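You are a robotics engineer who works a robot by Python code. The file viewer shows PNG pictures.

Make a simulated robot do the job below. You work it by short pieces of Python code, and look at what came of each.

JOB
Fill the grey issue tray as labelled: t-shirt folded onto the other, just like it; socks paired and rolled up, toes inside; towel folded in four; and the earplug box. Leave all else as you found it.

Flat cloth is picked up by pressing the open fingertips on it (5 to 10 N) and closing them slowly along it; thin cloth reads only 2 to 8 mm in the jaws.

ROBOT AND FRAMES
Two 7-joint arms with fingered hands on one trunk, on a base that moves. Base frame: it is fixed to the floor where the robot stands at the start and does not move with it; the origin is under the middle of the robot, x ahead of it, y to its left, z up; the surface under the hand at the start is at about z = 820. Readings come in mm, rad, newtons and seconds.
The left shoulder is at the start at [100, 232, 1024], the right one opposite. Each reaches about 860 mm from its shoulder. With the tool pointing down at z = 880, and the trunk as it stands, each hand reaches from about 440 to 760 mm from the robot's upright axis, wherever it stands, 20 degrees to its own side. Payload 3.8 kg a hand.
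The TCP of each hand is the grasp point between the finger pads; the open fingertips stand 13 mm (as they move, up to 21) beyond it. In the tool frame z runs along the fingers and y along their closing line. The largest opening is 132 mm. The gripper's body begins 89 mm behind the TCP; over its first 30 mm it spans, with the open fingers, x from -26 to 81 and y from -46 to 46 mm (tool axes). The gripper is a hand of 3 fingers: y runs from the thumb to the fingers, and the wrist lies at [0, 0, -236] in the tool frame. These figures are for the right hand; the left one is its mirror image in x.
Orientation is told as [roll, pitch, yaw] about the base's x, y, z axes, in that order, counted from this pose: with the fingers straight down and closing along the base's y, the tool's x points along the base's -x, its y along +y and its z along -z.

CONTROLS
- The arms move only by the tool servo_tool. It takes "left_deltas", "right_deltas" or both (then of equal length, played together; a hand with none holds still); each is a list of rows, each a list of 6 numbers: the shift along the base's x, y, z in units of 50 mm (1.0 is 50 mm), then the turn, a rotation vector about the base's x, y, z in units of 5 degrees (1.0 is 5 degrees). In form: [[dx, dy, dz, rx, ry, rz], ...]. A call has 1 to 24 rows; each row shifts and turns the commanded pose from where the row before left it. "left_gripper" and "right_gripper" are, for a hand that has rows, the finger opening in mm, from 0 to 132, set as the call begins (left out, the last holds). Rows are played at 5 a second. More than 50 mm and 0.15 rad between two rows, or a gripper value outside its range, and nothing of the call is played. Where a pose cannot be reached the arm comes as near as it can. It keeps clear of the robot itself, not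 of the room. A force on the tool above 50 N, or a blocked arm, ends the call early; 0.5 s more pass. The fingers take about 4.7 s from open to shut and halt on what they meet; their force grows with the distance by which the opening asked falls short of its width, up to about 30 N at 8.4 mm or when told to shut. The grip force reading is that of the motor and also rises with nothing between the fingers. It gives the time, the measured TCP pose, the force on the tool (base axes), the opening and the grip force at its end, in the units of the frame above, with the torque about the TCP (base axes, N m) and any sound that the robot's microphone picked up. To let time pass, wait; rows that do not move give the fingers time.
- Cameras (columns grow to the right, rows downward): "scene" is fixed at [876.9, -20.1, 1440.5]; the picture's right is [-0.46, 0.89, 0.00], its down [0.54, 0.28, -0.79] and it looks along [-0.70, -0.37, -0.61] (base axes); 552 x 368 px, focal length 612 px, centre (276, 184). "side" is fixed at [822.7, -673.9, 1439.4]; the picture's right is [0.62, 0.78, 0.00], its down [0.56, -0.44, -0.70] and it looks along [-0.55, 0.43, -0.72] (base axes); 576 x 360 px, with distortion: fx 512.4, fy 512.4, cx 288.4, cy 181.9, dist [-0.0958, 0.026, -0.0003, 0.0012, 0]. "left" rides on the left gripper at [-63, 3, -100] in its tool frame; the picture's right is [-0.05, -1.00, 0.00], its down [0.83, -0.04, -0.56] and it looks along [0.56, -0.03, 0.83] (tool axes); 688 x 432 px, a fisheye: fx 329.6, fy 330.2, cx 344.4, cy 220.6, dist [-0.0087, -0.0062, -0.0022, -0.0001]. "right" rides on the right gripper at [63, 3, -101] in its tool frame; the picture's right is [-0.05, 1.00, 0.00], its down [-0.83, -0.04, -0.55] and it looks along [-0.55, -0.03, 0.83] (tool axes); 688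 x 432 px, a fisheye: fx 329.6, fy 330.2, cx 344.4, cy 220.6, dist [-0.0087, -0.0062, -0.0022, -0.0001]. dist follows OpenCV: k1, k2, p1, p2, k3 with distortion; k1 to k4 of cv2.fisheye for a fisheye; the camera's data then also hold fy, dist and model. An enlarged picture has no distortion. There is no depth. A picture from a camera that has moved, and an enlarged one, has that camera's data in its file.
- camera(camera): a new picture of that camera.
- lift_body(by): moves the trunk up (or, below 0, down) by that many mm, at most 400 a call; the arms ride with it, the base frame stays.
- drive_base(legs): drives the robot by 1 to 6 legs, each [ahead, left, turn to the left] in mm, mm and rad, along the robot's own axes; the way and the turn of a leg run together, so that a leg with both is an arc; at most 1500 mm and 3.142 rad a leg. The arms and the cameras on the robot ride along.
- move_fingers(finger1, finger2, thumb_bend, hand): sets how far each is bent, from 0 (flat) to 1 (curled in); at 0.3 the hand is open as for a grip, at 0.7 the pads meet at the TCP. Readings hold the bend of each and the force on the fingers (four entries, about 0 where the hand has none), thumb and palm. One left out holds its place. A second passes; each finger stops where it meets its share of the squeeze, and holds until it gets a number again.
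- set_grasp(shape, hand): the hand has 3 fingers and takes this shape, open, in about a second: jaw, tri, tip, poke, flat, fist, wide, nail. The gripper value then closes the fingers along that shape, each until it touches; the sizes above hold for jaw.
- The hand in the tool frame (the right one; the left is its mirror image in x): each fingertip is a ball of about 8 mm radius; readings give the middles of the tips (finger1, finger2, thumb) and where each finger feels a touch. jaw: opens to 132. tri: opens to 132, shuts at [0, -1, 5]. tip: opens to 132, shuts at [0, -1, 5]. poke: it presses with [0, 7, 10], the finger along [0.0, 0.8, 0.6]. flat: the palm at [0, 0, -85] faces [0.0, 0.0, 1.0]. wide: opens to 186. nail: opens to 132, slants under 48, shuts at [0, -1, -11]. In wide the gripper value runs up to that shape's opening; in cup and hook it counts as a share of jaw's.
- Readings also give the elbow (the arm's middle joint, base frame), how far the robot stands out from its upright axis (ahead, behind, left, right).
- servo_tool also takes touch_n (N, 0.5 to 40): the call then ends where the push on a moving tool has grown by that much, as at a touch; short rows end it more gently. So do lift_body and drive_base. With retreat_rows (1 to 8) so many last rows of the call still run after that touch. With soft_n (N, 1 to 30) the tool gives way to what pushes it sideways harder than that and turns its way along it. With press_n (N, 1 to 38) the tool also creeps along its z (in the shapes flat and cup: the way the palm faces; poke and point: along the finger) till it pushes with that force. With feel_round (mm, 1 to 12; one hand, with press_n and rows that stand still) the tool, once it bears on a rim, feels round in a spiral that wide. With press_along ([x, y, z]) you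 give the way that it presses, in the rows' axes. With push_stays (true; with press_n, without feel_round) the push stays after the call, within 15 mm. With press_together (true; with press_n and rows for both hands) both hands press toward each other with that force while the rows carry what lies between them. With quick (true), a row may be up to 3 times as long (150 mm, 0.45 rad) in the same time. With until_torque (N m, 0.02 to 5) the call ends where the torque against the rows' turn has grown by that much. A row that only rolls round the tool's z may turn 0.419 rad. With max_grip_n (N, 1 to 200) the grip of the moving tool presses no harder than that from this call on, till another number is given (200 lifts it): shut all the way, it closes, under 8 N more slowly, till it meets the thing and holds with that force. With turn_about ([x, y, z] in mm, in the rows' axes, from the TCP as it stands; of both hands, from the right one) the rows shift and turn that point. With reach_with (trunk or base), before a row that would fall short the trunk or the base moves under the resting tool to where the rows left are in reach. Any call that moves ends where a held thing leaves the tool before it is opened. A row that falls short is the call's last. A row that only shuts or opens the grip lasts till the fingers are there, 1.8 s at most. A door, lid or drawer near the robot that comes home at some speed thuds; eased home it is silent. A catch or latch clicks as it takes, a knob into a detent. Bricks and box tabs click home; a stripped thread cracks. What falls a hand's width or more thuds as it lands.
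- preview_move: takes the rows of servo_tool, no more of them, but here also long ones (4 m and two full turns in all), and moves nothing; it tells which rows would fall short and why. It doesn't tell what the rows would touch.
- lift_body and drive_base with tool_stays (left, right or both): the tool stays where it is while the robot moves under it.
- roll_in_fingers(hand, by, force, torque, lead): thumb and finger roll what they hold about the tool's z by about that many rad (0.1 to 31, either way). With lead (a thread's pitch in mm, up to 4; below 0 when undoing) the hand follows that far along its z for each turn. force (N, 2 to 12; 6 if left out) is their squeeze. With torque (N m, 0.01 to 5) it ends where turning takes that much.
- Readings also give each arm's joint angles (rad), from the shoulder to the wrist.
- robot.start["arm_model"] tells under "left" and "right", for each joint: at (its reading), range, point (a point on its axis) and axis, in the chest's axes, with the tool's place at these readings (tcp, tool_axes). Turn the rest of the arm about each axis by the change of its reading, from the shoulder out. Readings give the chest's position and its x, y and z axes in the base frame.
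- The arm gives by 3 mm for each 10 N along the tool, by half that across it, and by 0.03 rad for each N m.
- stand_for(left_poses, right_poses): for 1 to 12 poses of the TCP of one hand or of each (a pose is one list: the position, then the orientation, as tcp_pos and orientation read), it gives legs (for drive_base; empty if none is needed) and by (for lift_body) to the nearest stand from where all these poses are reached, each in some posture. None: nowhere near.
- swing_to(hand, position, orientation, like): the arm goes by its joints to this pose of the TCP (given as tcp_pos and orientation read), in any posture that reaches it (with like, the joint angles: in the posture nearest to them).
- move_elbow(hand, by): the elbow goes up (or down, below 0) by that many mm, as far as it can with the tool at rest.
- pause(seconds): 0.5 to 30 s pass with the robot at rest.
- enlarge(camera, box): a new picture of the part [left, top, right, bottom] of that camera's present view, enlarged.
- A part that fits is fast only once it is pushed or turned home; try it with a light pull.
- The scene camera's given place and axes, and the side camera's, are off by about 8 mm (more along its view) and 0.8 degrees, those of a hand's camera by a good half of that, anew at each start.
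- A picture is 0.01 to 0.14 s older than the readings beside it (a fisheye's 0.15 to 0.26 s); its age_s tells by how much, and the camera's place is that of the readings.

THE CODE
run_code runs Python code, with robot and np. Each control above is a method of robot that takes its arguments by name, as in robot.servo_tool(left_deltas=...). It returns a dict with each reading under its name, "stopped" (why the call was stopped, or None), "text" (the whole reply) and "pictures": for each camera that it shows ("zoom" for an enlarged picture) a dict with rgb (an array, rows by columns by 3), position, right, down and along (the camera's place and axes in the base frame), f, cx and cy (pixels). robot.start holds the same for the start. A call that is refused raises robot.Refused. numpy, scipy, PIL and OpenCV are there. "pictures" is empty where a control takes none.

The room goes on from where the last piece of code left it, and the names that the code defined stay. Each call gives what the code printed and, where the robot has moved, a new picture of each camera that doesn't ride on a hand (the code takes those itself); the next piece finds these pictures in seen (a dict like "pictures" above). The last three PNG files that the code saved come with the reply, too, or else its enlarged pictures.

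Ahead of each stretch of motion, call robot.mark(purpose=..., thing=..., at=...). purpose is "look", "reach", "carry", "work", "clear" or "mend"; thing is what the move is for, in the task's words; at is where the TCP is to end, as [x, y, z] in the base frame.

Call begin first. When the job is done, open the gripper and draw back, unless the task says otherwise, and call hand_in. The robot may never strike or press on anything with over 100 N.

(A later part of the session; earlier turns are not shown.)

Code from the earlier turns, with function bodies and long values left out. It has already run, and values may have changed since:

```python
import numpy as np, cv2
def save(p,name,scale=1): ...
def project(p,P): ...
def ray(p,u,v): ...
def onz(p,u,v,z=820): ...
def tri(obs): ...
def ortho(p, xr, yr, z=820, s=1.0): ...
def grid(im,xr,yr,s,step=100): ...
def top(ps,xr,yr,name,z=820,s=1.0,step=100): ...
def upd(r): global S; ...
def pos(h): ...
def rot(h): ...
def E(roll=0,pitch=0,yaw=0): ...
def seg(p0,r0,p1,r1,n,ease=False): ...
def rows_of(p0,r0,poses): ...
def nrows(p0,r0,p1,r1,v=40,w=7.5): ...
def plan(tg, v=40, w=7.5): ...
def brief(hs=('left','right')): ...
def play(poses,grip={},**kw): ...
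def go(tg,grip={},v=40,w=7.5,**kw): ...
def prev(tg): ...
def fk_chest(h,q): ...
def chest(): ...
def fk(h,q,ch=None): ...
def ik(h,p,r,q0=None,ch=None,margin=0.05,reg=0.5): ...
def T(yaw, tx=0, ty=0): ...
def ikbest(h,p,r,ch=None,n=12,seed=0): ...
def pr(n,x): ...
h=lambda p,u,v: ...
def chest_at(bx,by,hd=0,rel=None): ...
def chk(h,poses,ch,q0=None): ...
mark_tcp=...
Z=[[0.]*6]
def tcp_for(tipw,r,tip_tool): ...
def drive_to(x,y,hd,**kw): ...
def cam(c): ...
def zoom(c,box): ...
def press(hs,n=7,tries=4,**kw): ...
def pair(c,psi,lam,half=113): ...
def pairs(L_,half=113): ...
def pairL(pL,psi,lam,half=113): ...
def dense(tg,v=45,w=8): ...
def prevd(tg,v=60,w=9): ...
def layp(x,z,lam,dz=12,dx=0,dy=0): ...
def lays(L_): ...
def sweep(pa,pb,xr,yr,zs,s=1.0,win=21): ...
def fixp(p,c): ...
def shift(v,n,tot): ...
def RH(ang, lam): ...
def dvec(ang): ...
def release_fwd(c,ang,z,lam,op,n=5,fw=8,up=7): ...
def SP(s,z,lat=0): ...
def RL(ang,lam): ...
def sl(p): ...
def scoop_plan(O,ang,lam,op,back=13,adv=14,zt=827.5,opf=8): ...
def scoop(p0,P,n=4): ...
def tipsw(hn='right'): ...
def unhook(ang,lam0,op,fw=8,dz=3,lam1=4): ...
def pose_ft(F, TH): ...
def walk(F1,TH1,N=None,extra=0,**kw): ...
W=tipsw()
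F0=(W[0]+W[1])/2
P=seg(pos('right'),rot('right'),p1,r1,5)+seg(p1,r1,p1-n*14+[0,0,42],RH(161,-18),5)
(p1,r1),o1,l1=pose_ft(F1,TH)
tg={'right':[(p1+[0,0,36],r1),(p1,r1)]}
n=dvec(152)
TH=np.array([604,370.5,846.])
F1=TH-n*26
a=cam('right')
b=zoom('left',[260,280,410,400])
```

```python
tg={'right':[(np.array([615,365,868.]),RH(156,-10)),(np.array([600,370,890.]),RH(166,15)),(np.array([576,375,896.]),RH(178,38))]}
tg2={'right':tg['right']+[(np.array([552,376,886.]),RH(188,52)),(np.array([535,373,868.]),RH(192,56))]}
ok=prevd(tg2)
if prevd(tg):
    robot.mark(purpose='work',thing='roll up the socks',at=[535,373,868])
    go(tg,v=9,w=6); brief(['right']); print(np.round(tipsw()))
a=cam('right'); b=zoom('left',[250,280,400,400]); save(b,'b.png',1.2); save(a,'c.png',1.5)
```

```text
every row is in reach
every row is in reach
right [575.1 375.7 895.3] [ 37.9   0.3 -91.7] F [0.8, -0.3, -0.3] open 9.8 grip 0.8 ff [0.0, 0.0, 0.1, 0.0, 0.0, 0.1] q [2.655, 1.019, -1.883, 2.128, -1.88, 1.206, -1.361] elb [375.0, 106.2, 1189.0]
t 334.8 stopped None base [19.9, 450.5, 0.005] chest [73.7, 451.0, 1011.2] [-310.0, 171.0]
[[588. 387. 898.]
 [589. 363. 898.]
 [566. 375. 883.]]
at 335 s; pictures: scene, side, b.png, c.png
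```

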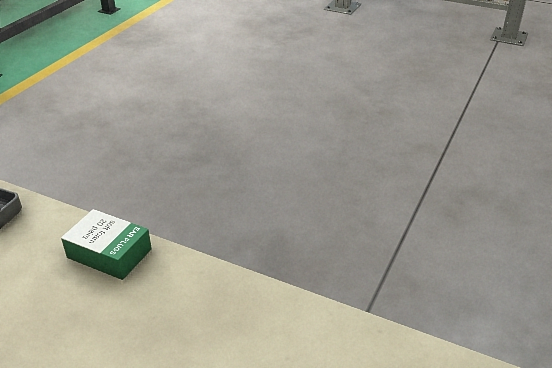

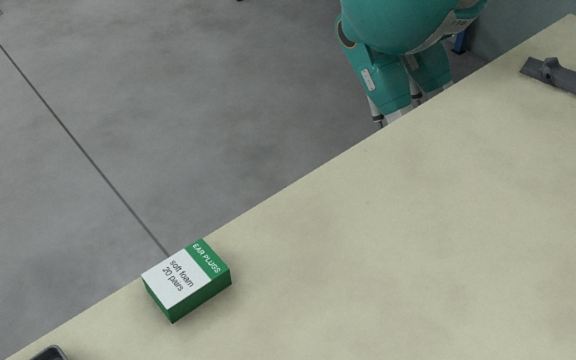

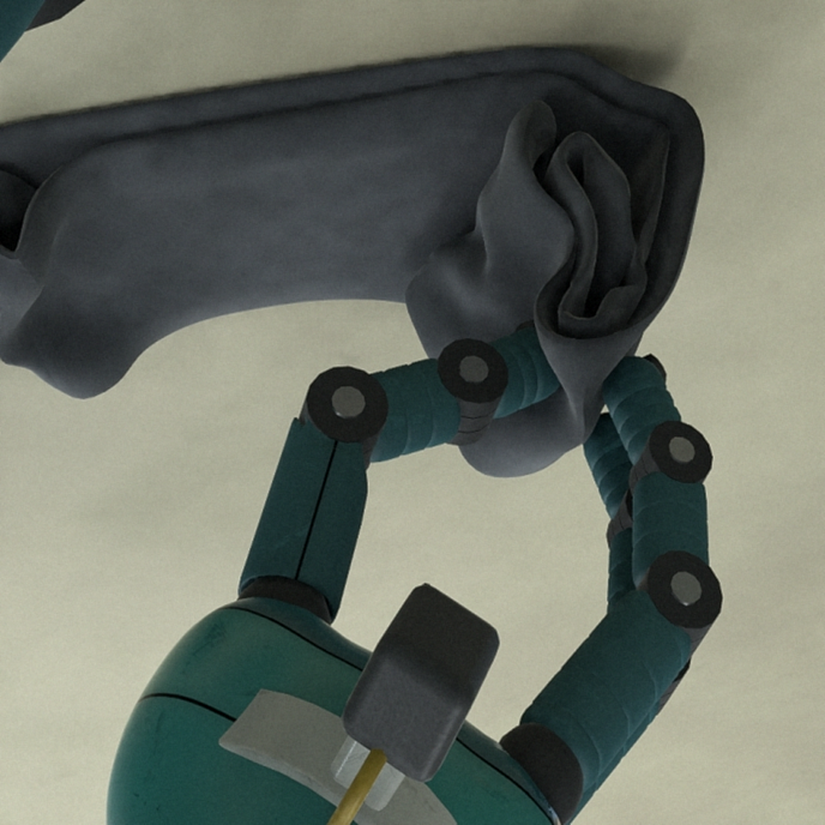

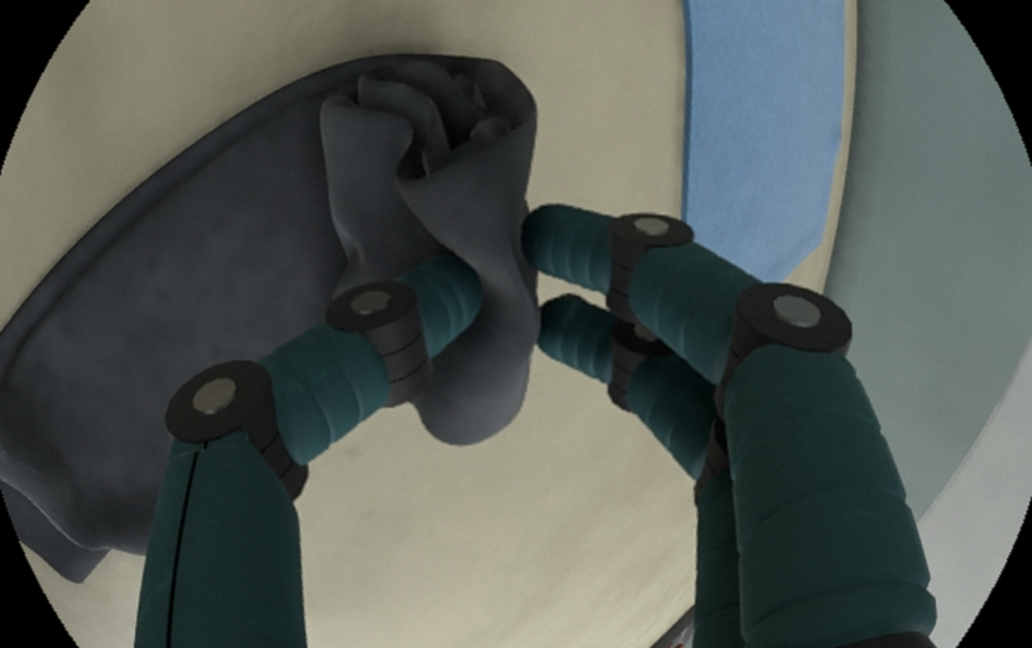

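```python
tg={'right':[(np.array([550,376,892.]),RH(186,48)),(np.array([530,373,880.]),RH(191,54)),(np.array([521,371,867.]),RH(192,55))]}
if prevd(tg):
    go(tg,v=8,w=6); brief(['right']); print(np.round(tipsw()))
a=cam('right'); b=zoom('left',[230,280,380,400]); save(b,'b.png',1.2); save(a,'c.png',1.5)
```

```text
right hand would fall short: row 4 (row 4: joint 1, 4 at its end (1 is at the shoulder); short by 7.0 mm and 0.017 rad; another posture of the arm reaches the last pose; with reach_with the robot looks for a place from which the rows are in reach)
at 335 s; pictures: scene, side, b.png, c.png
```

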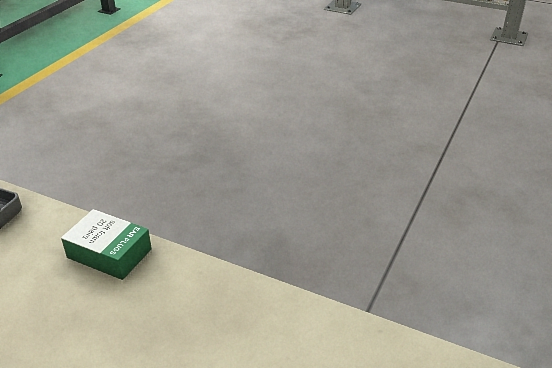

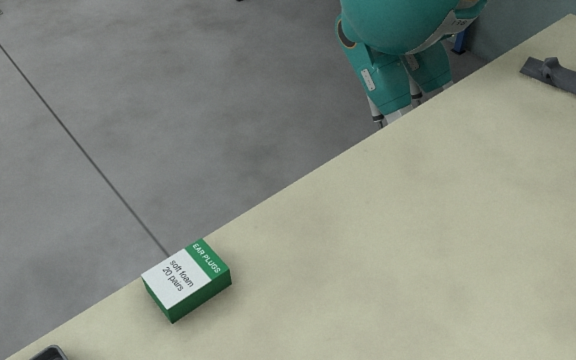

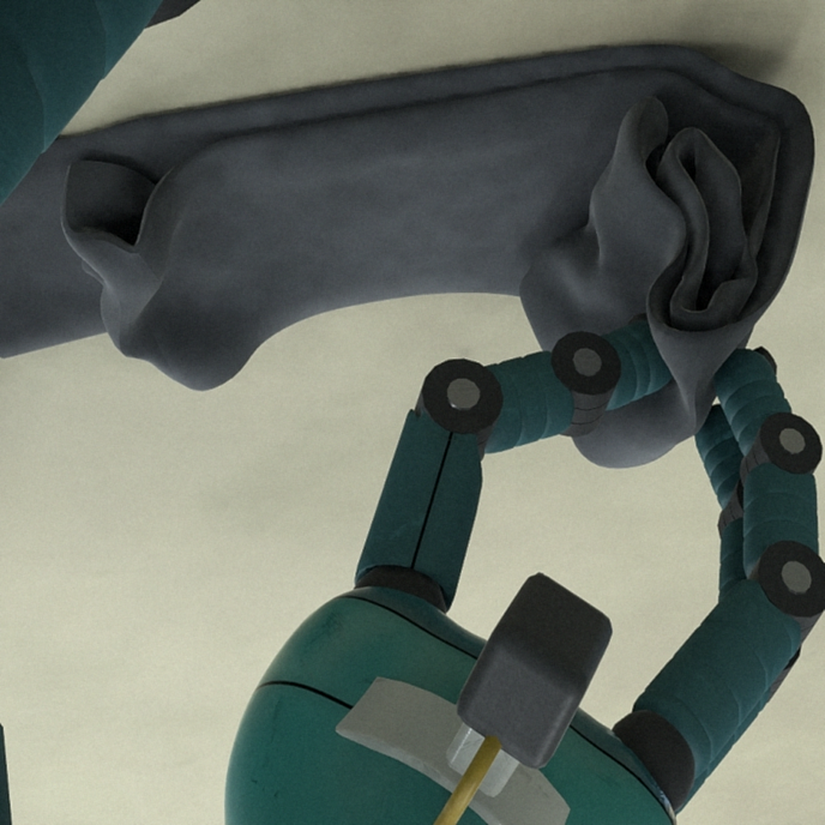

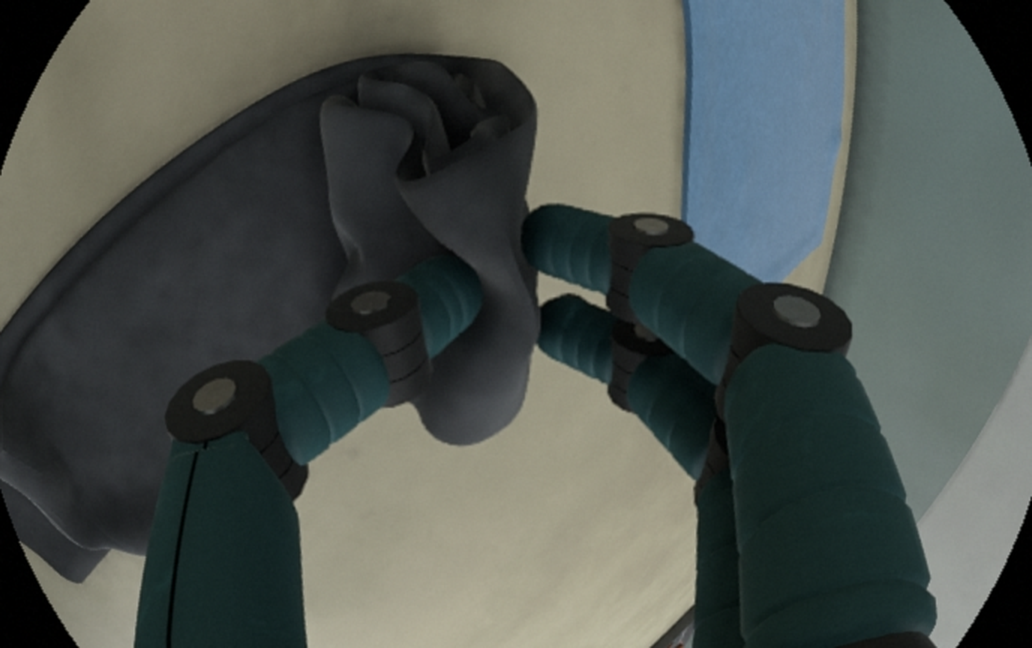

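```python
tg={'right':[(np.array([550,376,892.]),RH(186,45)),(np.array([530,373,880.]),RH(191,49)),(np.array([521,371,865.]),RH(192,49))]}
if prevd(tg):
    go(tg,v=8,w=6); brief(['right']); print(np.round(tipsw()))
a=cam('right'); b=zoom('left',[230,280,380,400]); save(b,'b.png',1.2); save(a,'c.png',1.5)
```

```text
every row is in reach
right [521.5 370.6 865.5] [ 49.1   0.  -78.1] F [0.8, -0.2, 0.2] open 9.8 grip 0.4 ff [0.0, 0.0, 0.0, 0.0, 0.0, 0.0] q [2.571, 1.114, -1.955, 2.498, -2.386, 1.241, -1.159] elb [373.1, 73.0, 1166.0]
t 337.3 stopped None base [19.9, 450.5, 0.005] chest [73.6, 451.0, 1011.2] [-310.0, 171.0]
[[531. 384. 870.]
 [537. 361. 871.]
 [515. 368. 852.]]
at 337 s; pictures: scene, side, b.png, c.png
```

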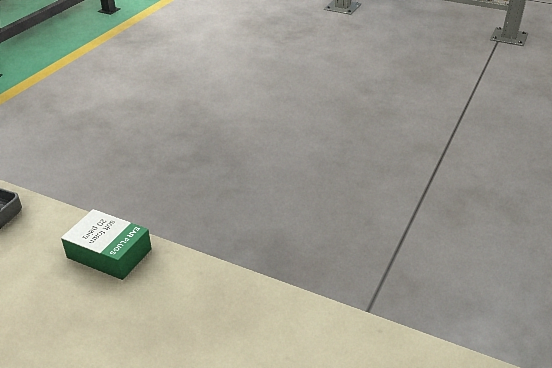

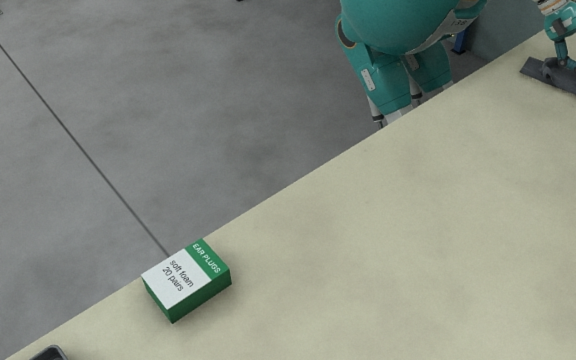

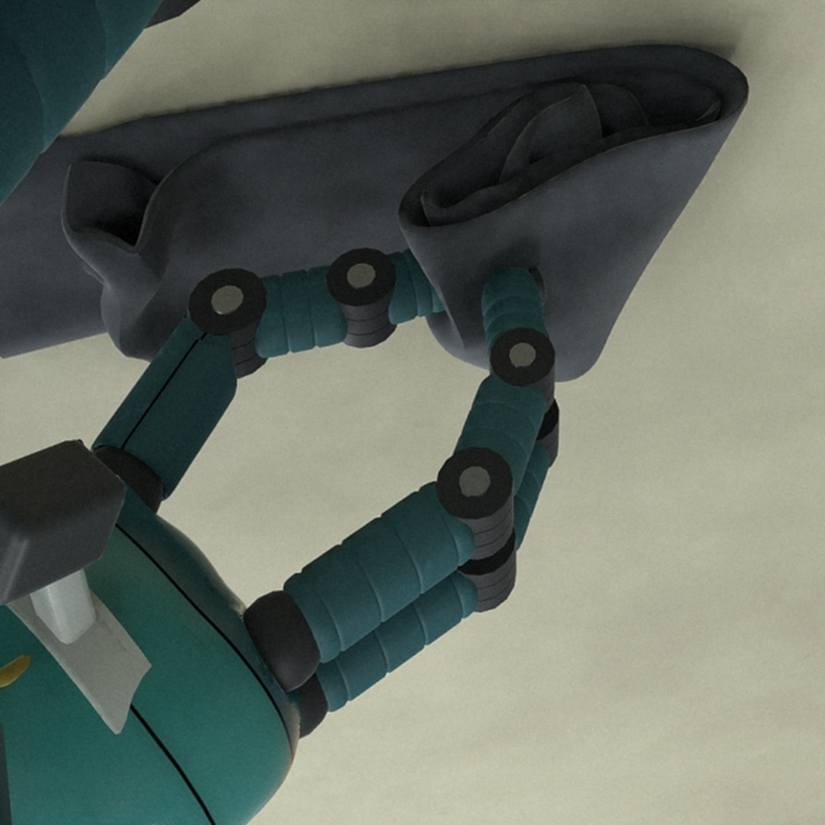

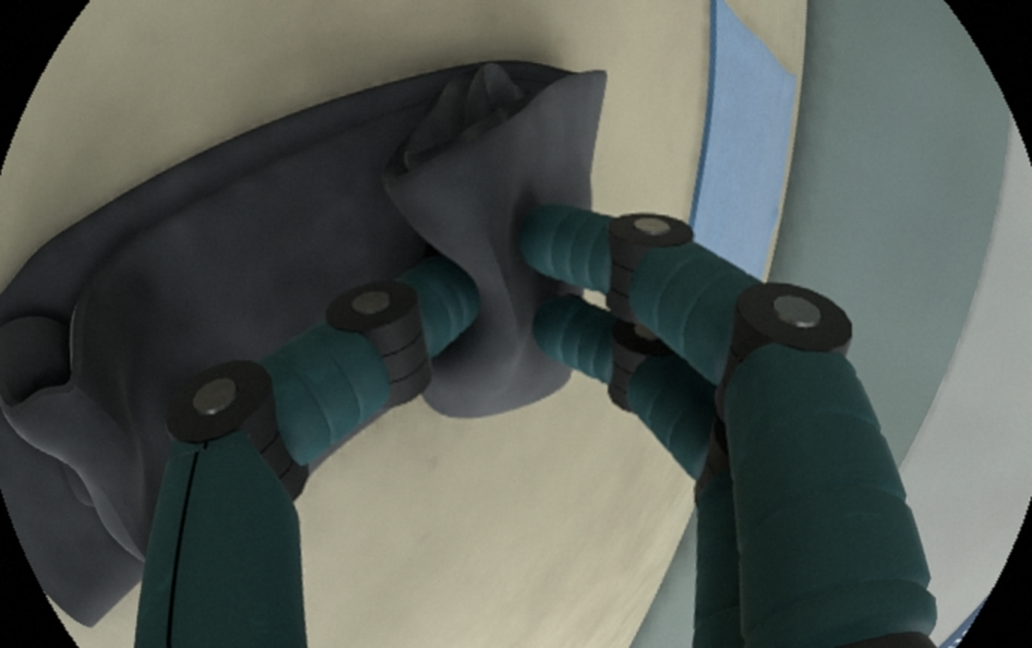

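```python
P=unhook(192,49,44,fw=-6,dz=2,lam1=6)
print([np.round(p[0]) for p in P])
play({'right':P+[P[-1]]},grip={'right':44}); brief(['right']); print(np.round(tipsw()))
save(zoom('left',[230,280,380,400]),'b.png',1.2); save(cam('right'),'c.png',1.5)
```

```text
[array([520., 370., 868.]), array([518., 369., 868.]), array([516., 369., 868.]), array([514., 368., 868.]), array([512., 368., 867.]), array([510., 368., 865.]), array([510., 368., 863.])]
right [509.6 367.7 863. ] [  5.8   0.1 -77.9] F [0.4, -0.5, 0.1] open 43.4 grip 0.0 ff [0.0, 0.0, 0.1, 0.1, 0.1, 0.0] q [2.567, 1.056, -1.805, 1.941, -1.253, 1.241, -2.033] elb [380.1, 92.1, 1169.0]
t 339.2 stopped None base [19.9, 450.5, 0.005] chest [73.5, 451.1, 1011.4] [-310.0, 171.0]
[[536. 387. 861.]
 [542. 363. 860.]
 [479. 362. 856.]]
at 339 s; pictures: scene, side, b.png, c.png
```

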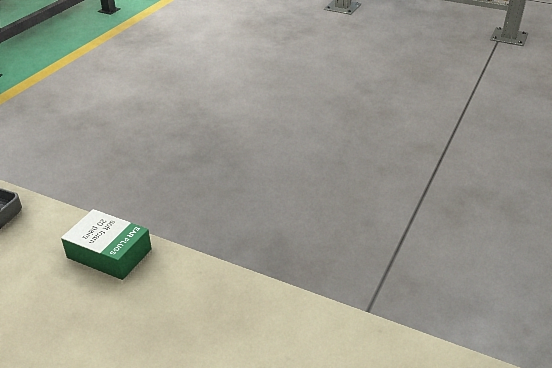

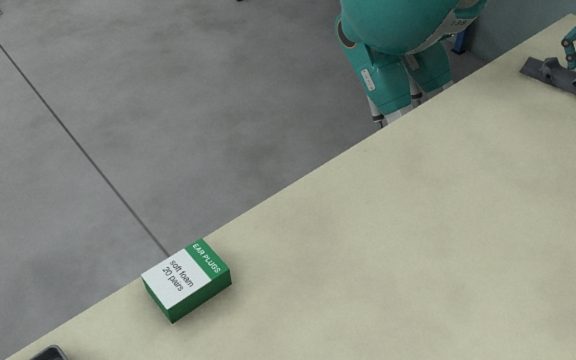

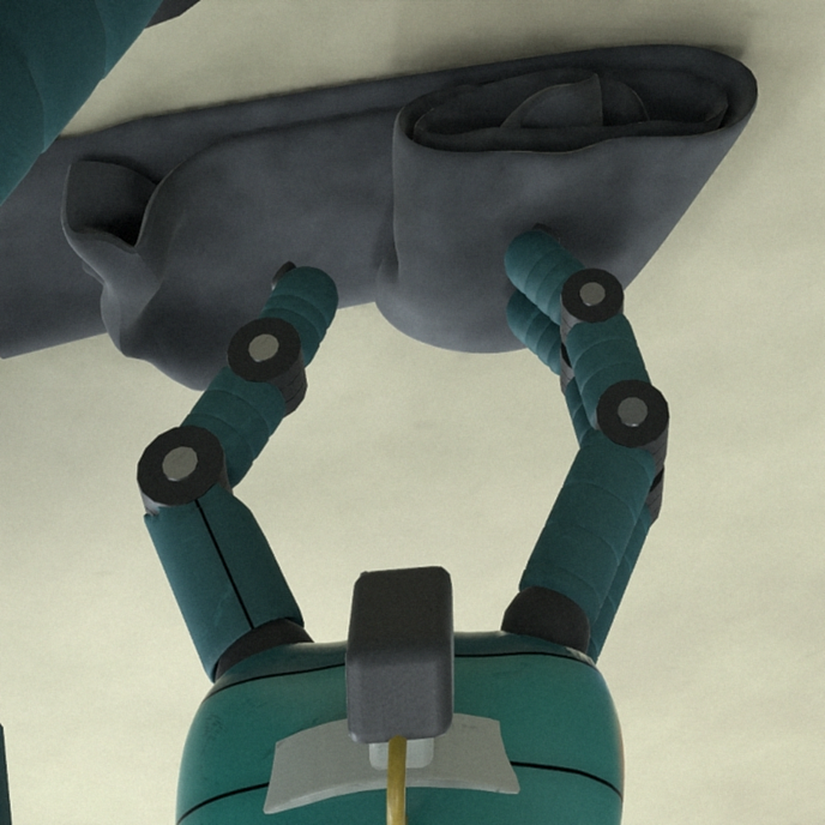

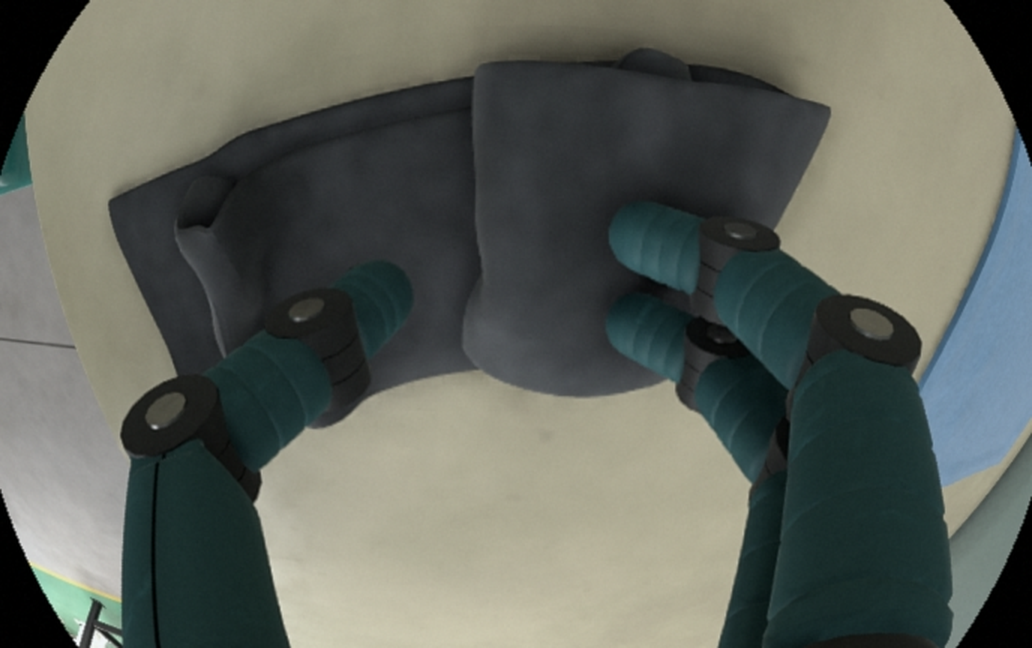

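```python
a=cam('right')
save(zoom('left',[222,290,292,360]),'b.png',1.1); save(zoom('right',[50,70,260,300]),'c.png',1.1)
mark_tcp(a,'right',(370,620),(260,480),'a.png',s=4,z=835)
```

```text
at 339 s; pictures: b.png, c.png, a.png
```

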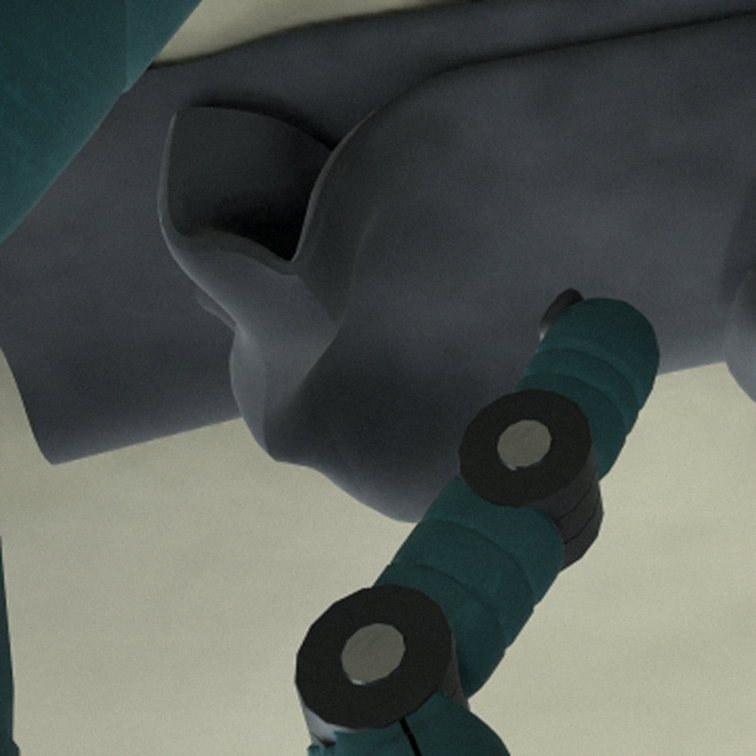

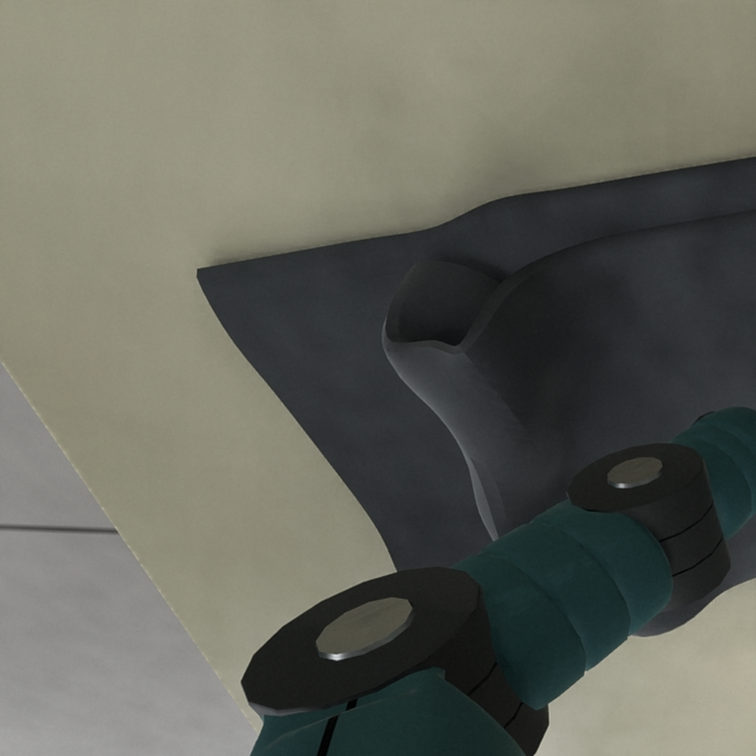

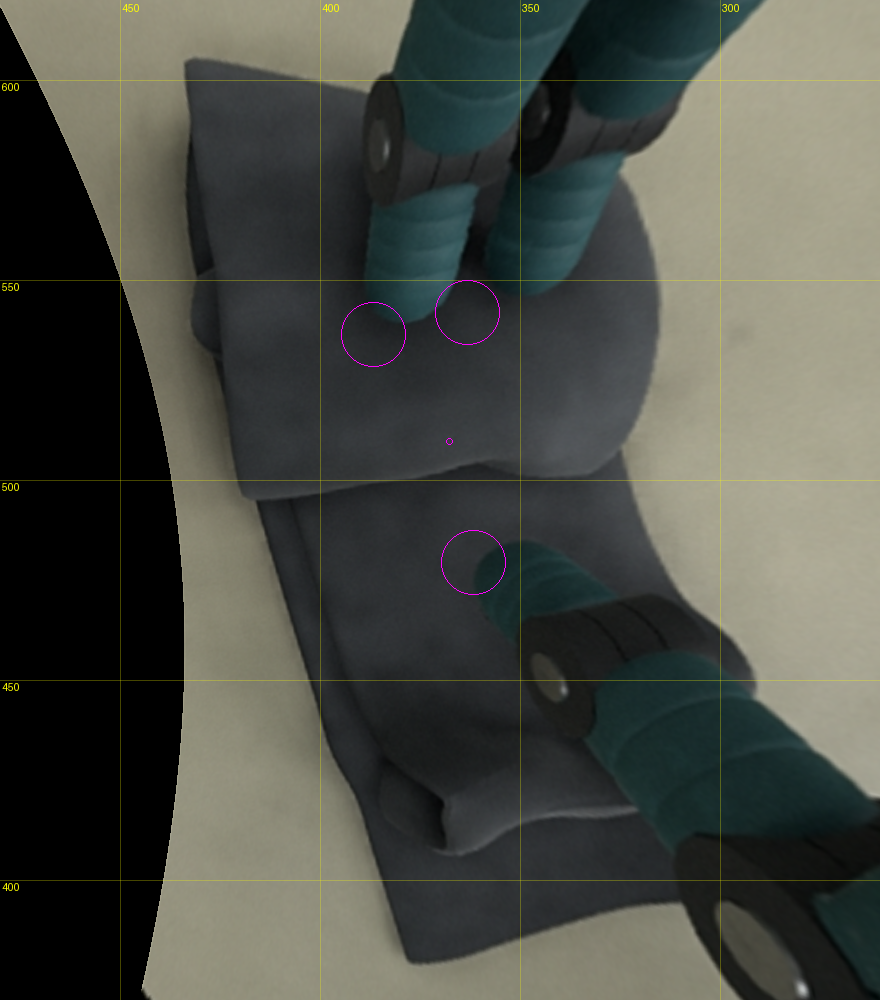

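```python
robot.mark(purpose='reach',thing='curled cuff of the upper sock',at=[429,343,850])
r1=RH(190,-5)
tg={'right':[(pos('right')+[-3,0,24],None),(np.array([432,344,890.]),r1)]}
if prevd({'right':tg['right']+[(np.array([429,343,848.]),r1),(np.array([460,352,885.]),RH(190,-25)),(np.array([425,344,850.]),RH(190,-35))]}):
    go(tg,v=[10,18],w=5,grip={'right':36}); brief(['right'])
a=cam('right'); save(a,'c.png',1.5); mark_tcp(a,'right',(370,620),(260,480),'a.png',s=4,z=848); save(zoom('left',[215,280,365,400]),'b.png',1.2)
```

```text
every row is in reach
right [432.  343.8 890.2] [ -4.7  -0.3 -80. ] F [0.2, -0.2, 0.0] open 35.9 grip 0.0 ff [0.0, 0.0, 0.0, 0.1, 0.0, 0.0] q [2.644, 1.141, -1.789, 2.065, -1.037, 1.361, -1.991] elb [359.1, 71.0, 1186.2]
t 341.4 stopped None base [19.9, 450.5, 0.005] chest [73.6, 451.1, 1011.4] [-310.0, 171.0]
at 341 s; pictures: scene, side, c.png, a.png, b.png
```

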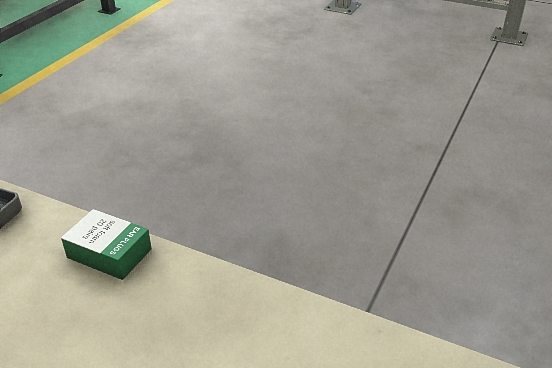

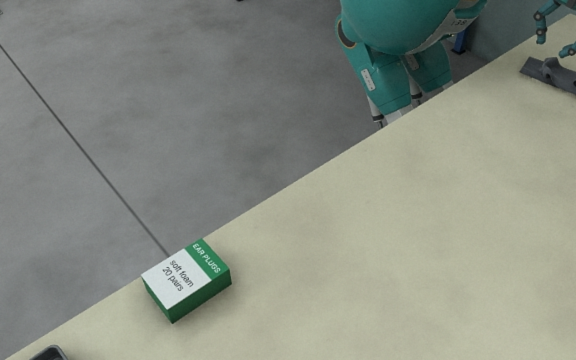

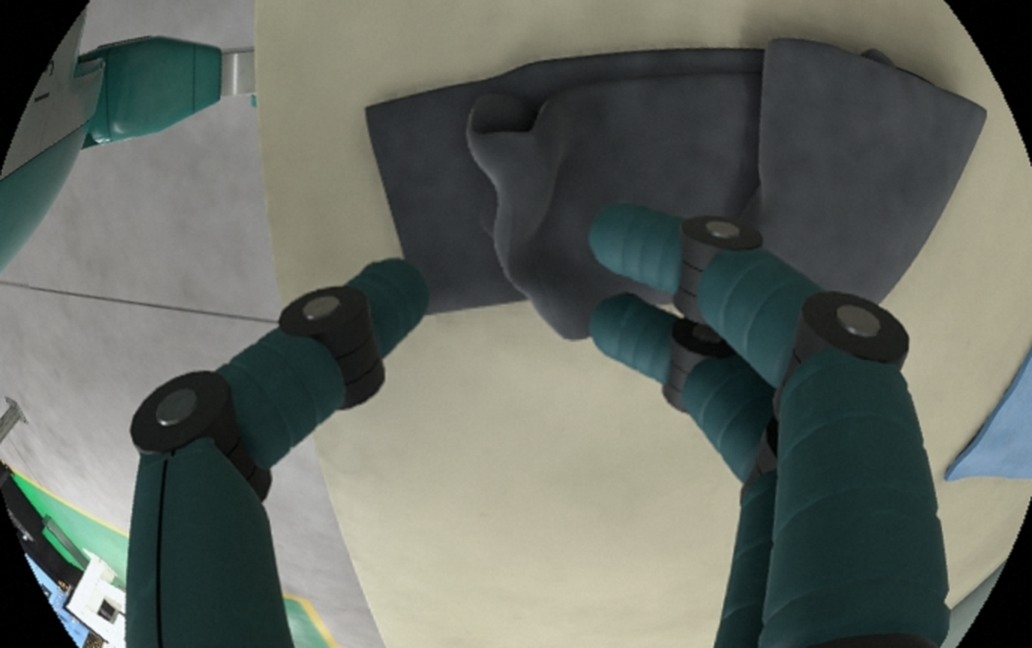

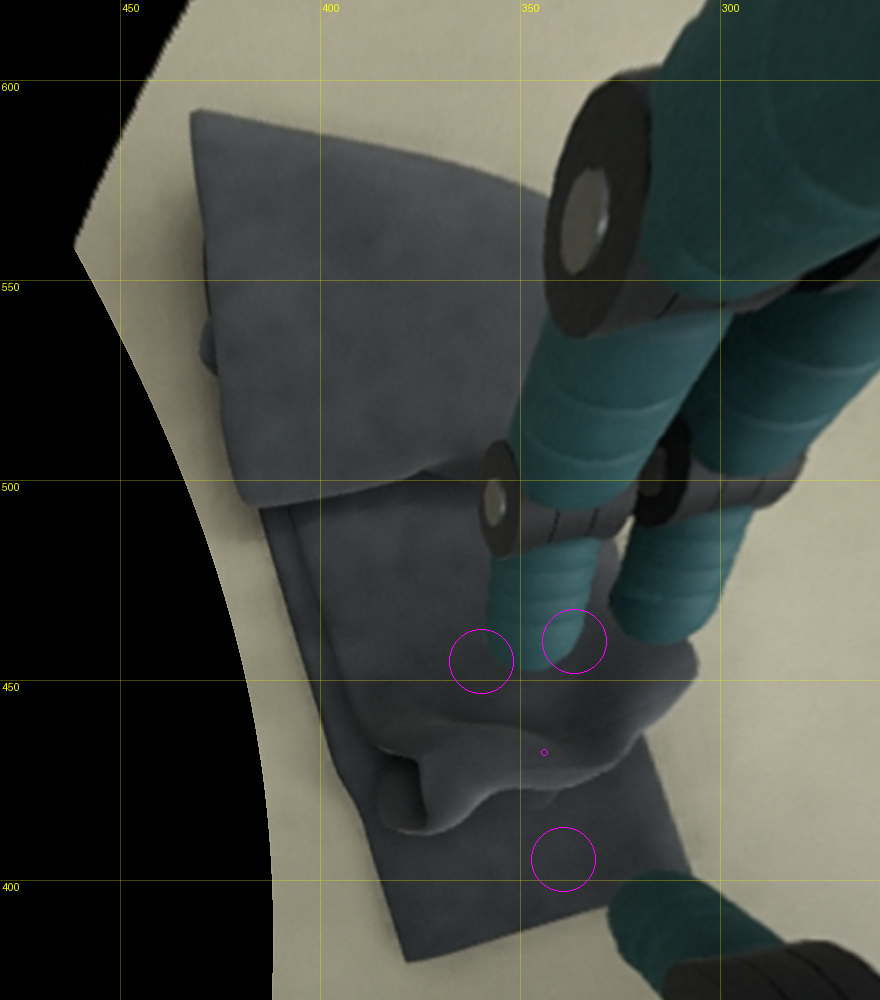

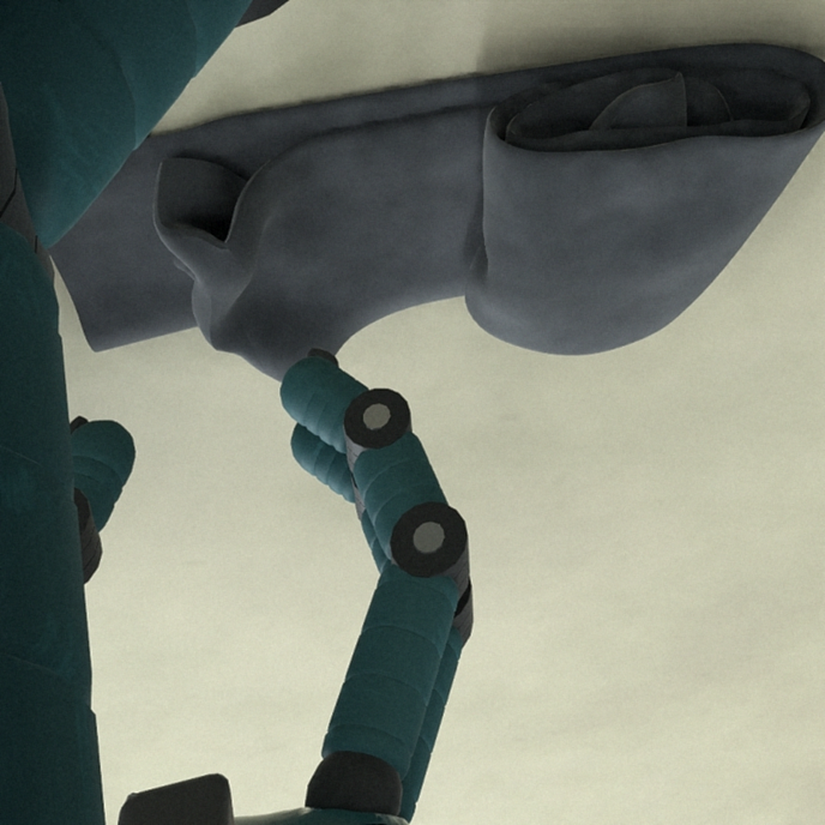

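```python
go({'right':[(np.array([434,350,847.]),RH(195,-5))]},v=10,w=5)
upd(robot.servo_tool(right_deltas=Z*7,right_gripper=0)); brief(['right'])
robot.mark(purpose='mend',thing='uncurl the upper cuff',at=[456,356,886])
go({'right':[(np.array([456,356,886.]),RH(195,-28))]},v=8,w=5); brief(['right'])
a=cam('right'); save(a,'c.png',1.5); save(zoom('left',[215,280,365,400]),'b.png',1.2)
```

```text
right [434.1 350.1 846.7] [ -5.    0.  -75.2] F [0.0, -0.3, 0.1] open 0.0 grip 29.8 ff [0.0, 0.1, 0.1, 0.0, 0.1, 0.1] q [2.55, 1.098, -1.799, 2.082, -1.129, 1.292, -2.033] elb [376.2, 79.1, 1165.0]
t 346.2 stopped None base [19.9, 450.5, 0.005] chest [73.6, 451.2, 1011.4] [-310.0, 171.0]
right [456.2 356.6 885.5] [-28.1   0.  -74.9] F [-0.2, -0.3, -0.2] open 0.0 grip 30.0 ff [0.0, 0.0, 0.0, 0.0, 0.0, 0.0] q [2.496, 0.897, -1.791, 1.583, -0.777, 1.679, -2.327] elb [406.8, 136.9, 1148.9]
t 348.0 stopped None base [19.9, 450.5, 0.005] chest [73.4, 451.3, 1010.2] [-310.0, 171.0]
at 348 s; pictures: scene, side, c.png, b.png
```

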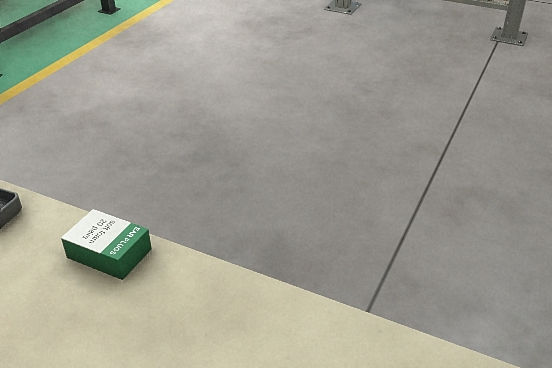

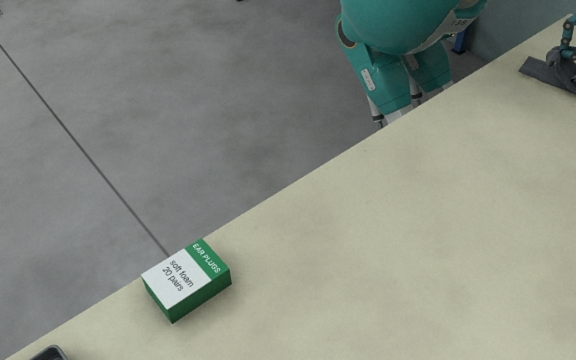

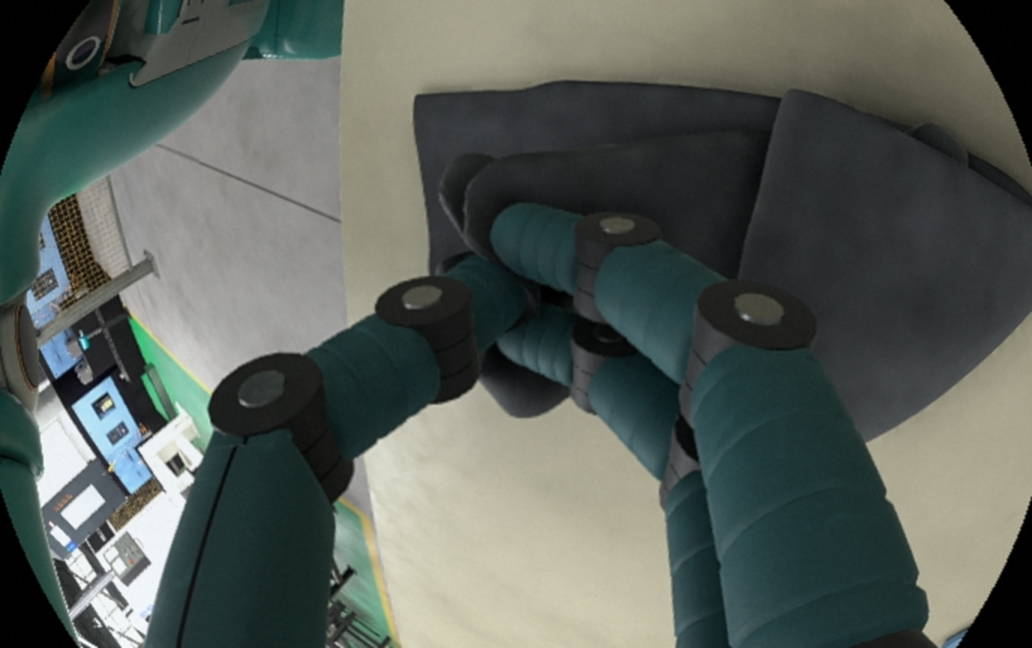

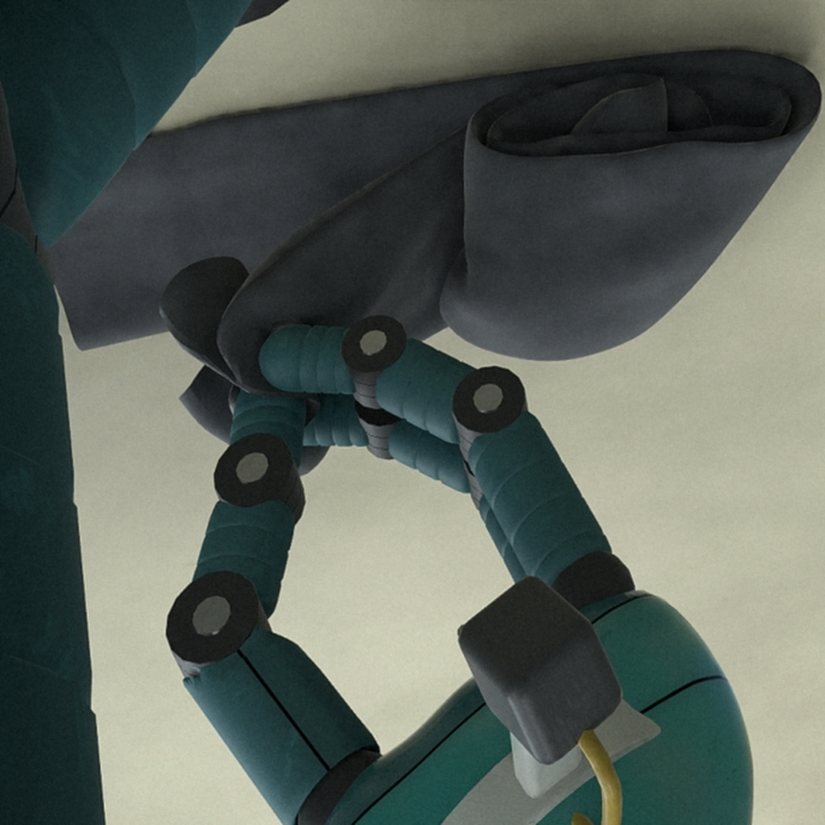

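```python
go({'right':[(np.array([434,350,870.]),RH(195,-32)),(np.array([419,346,848.]),RH(195,-32))]},v=9,w=5); brief(['right'])
play({'right':seg(pos('right'),rot('right'),np.array([416,345,852.]),RH(195,-28),4)},grip={'right':30})
robot.mark(purpose='reach',thing='back edge of the sock roll',at=[572,378,890])
go({'right':[(np.array([425,348,895.]),RH(192,-25))]},v=14,w=5); brief(['right'])
a=cam('right'); save(a,'c.png',1.5); save(zoom('left',[215,280,365,400]),'b.png',1.2); mark_tcp(a,'right',(350,620),(260,480),'a.png',s=4,z=828)
```

```text
right [419.  345.5 848.4] [-32.2   0.  -75. ] F [0.0, -0.2, 0.3] open 0.0 grip 29.8 ff [0.1, 0.1, 0.0, 0.0, 0.1, 0.0] q [2.443, 0.927, -1.827, 1.723, -0.773, 1.597, -2.283] elb [408.9, 124.1, 1135.1]
t 349.7 stopped None base [19.9, 450.6, 0.005] chest [73.5, 451.3, 1010.9] [-310.0, 171.0]
right [424.3 348.9 894.5] [-25.1  -0.1 -78.1] F [-0.3, -0.4, 0.2] open 31.7 grip 0.1 ff [0.1, 0.0, 0.0, 0.1, 0.0, 0.0] q [2.55, 1.0, -1.791, 1.778, -0.773, 1.588, -2.197] elb [388.9, 108.0, 1165.7]
t 352.2 stopped None base [19.9, 450.6, 0.005] chest [73.4, 451.4, 1011.0] [-310.0, 171.0]
at 352 s; pictures: scene, side, c.png, b.png, a.png
```

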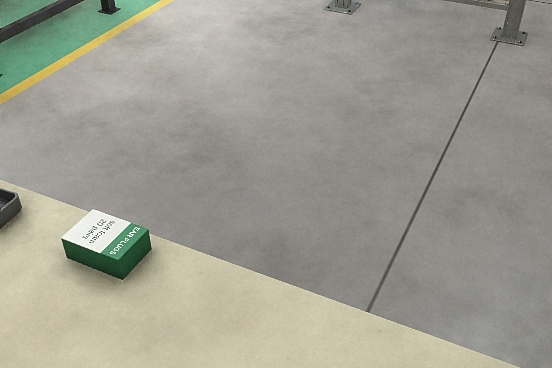

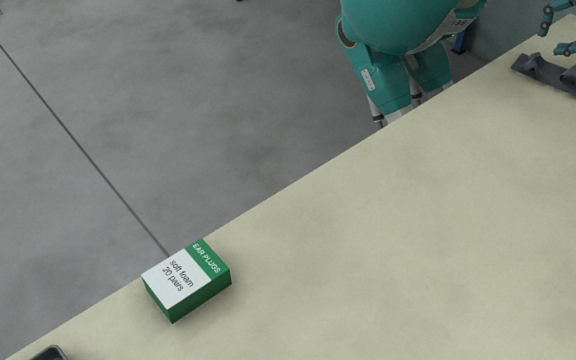

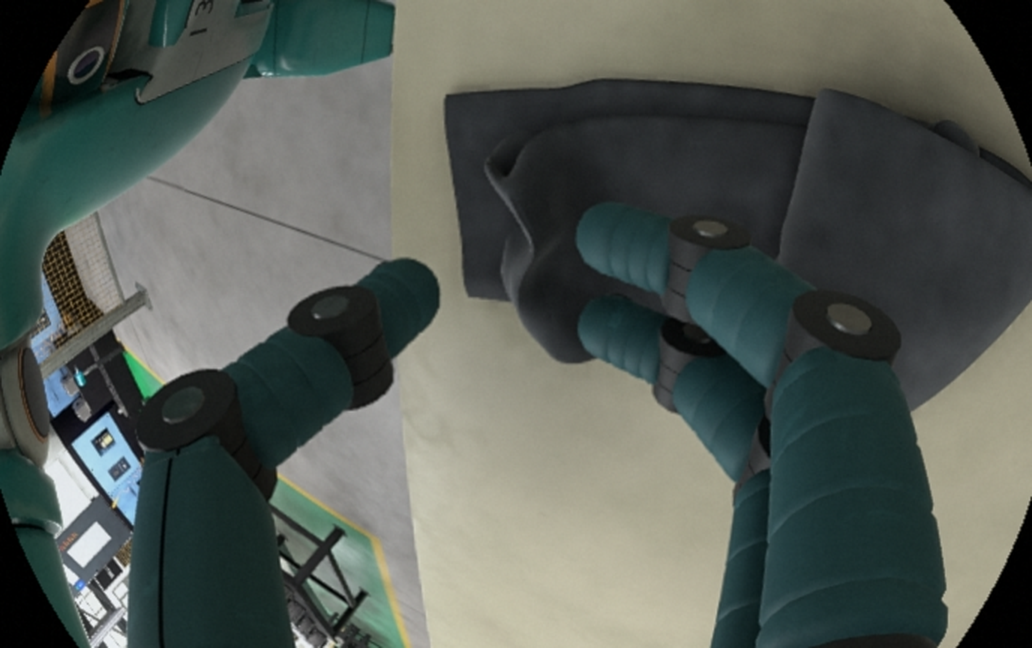

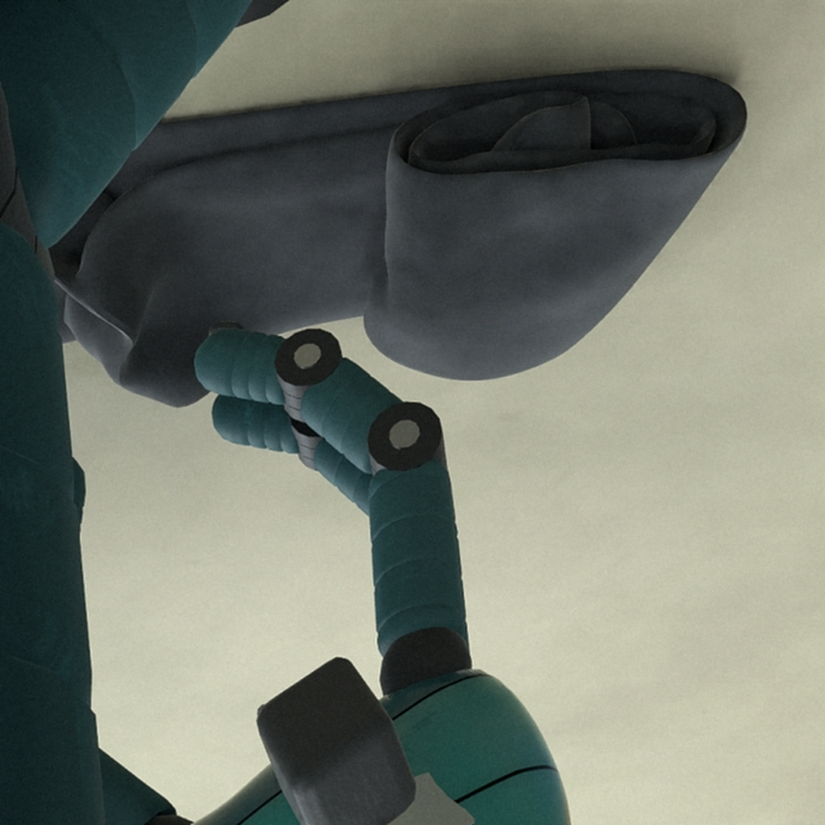

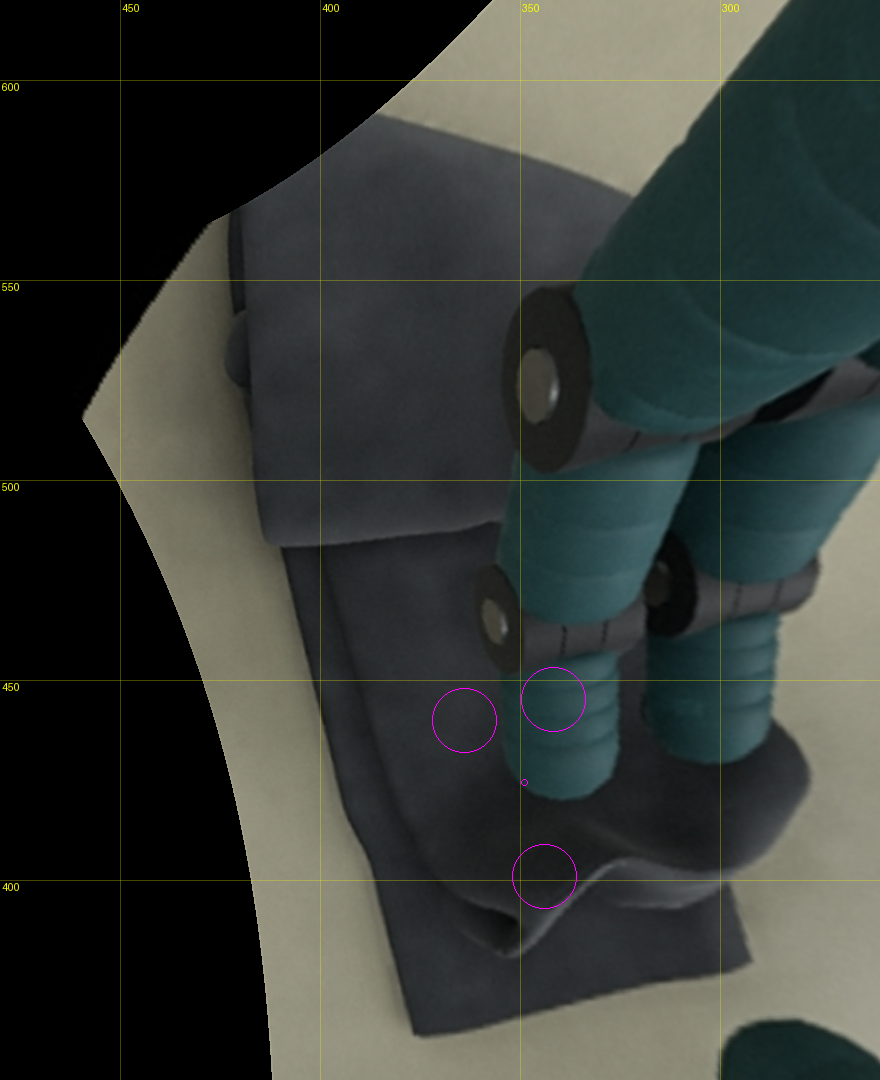

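```python
save(zoom('right',[290,70,430,260]),'c.png',1.2); save(zoom('side',[500,35,576,110]),'b.png',1.3)
```

```text
at 352 s; pictures: c.png, b.png
```

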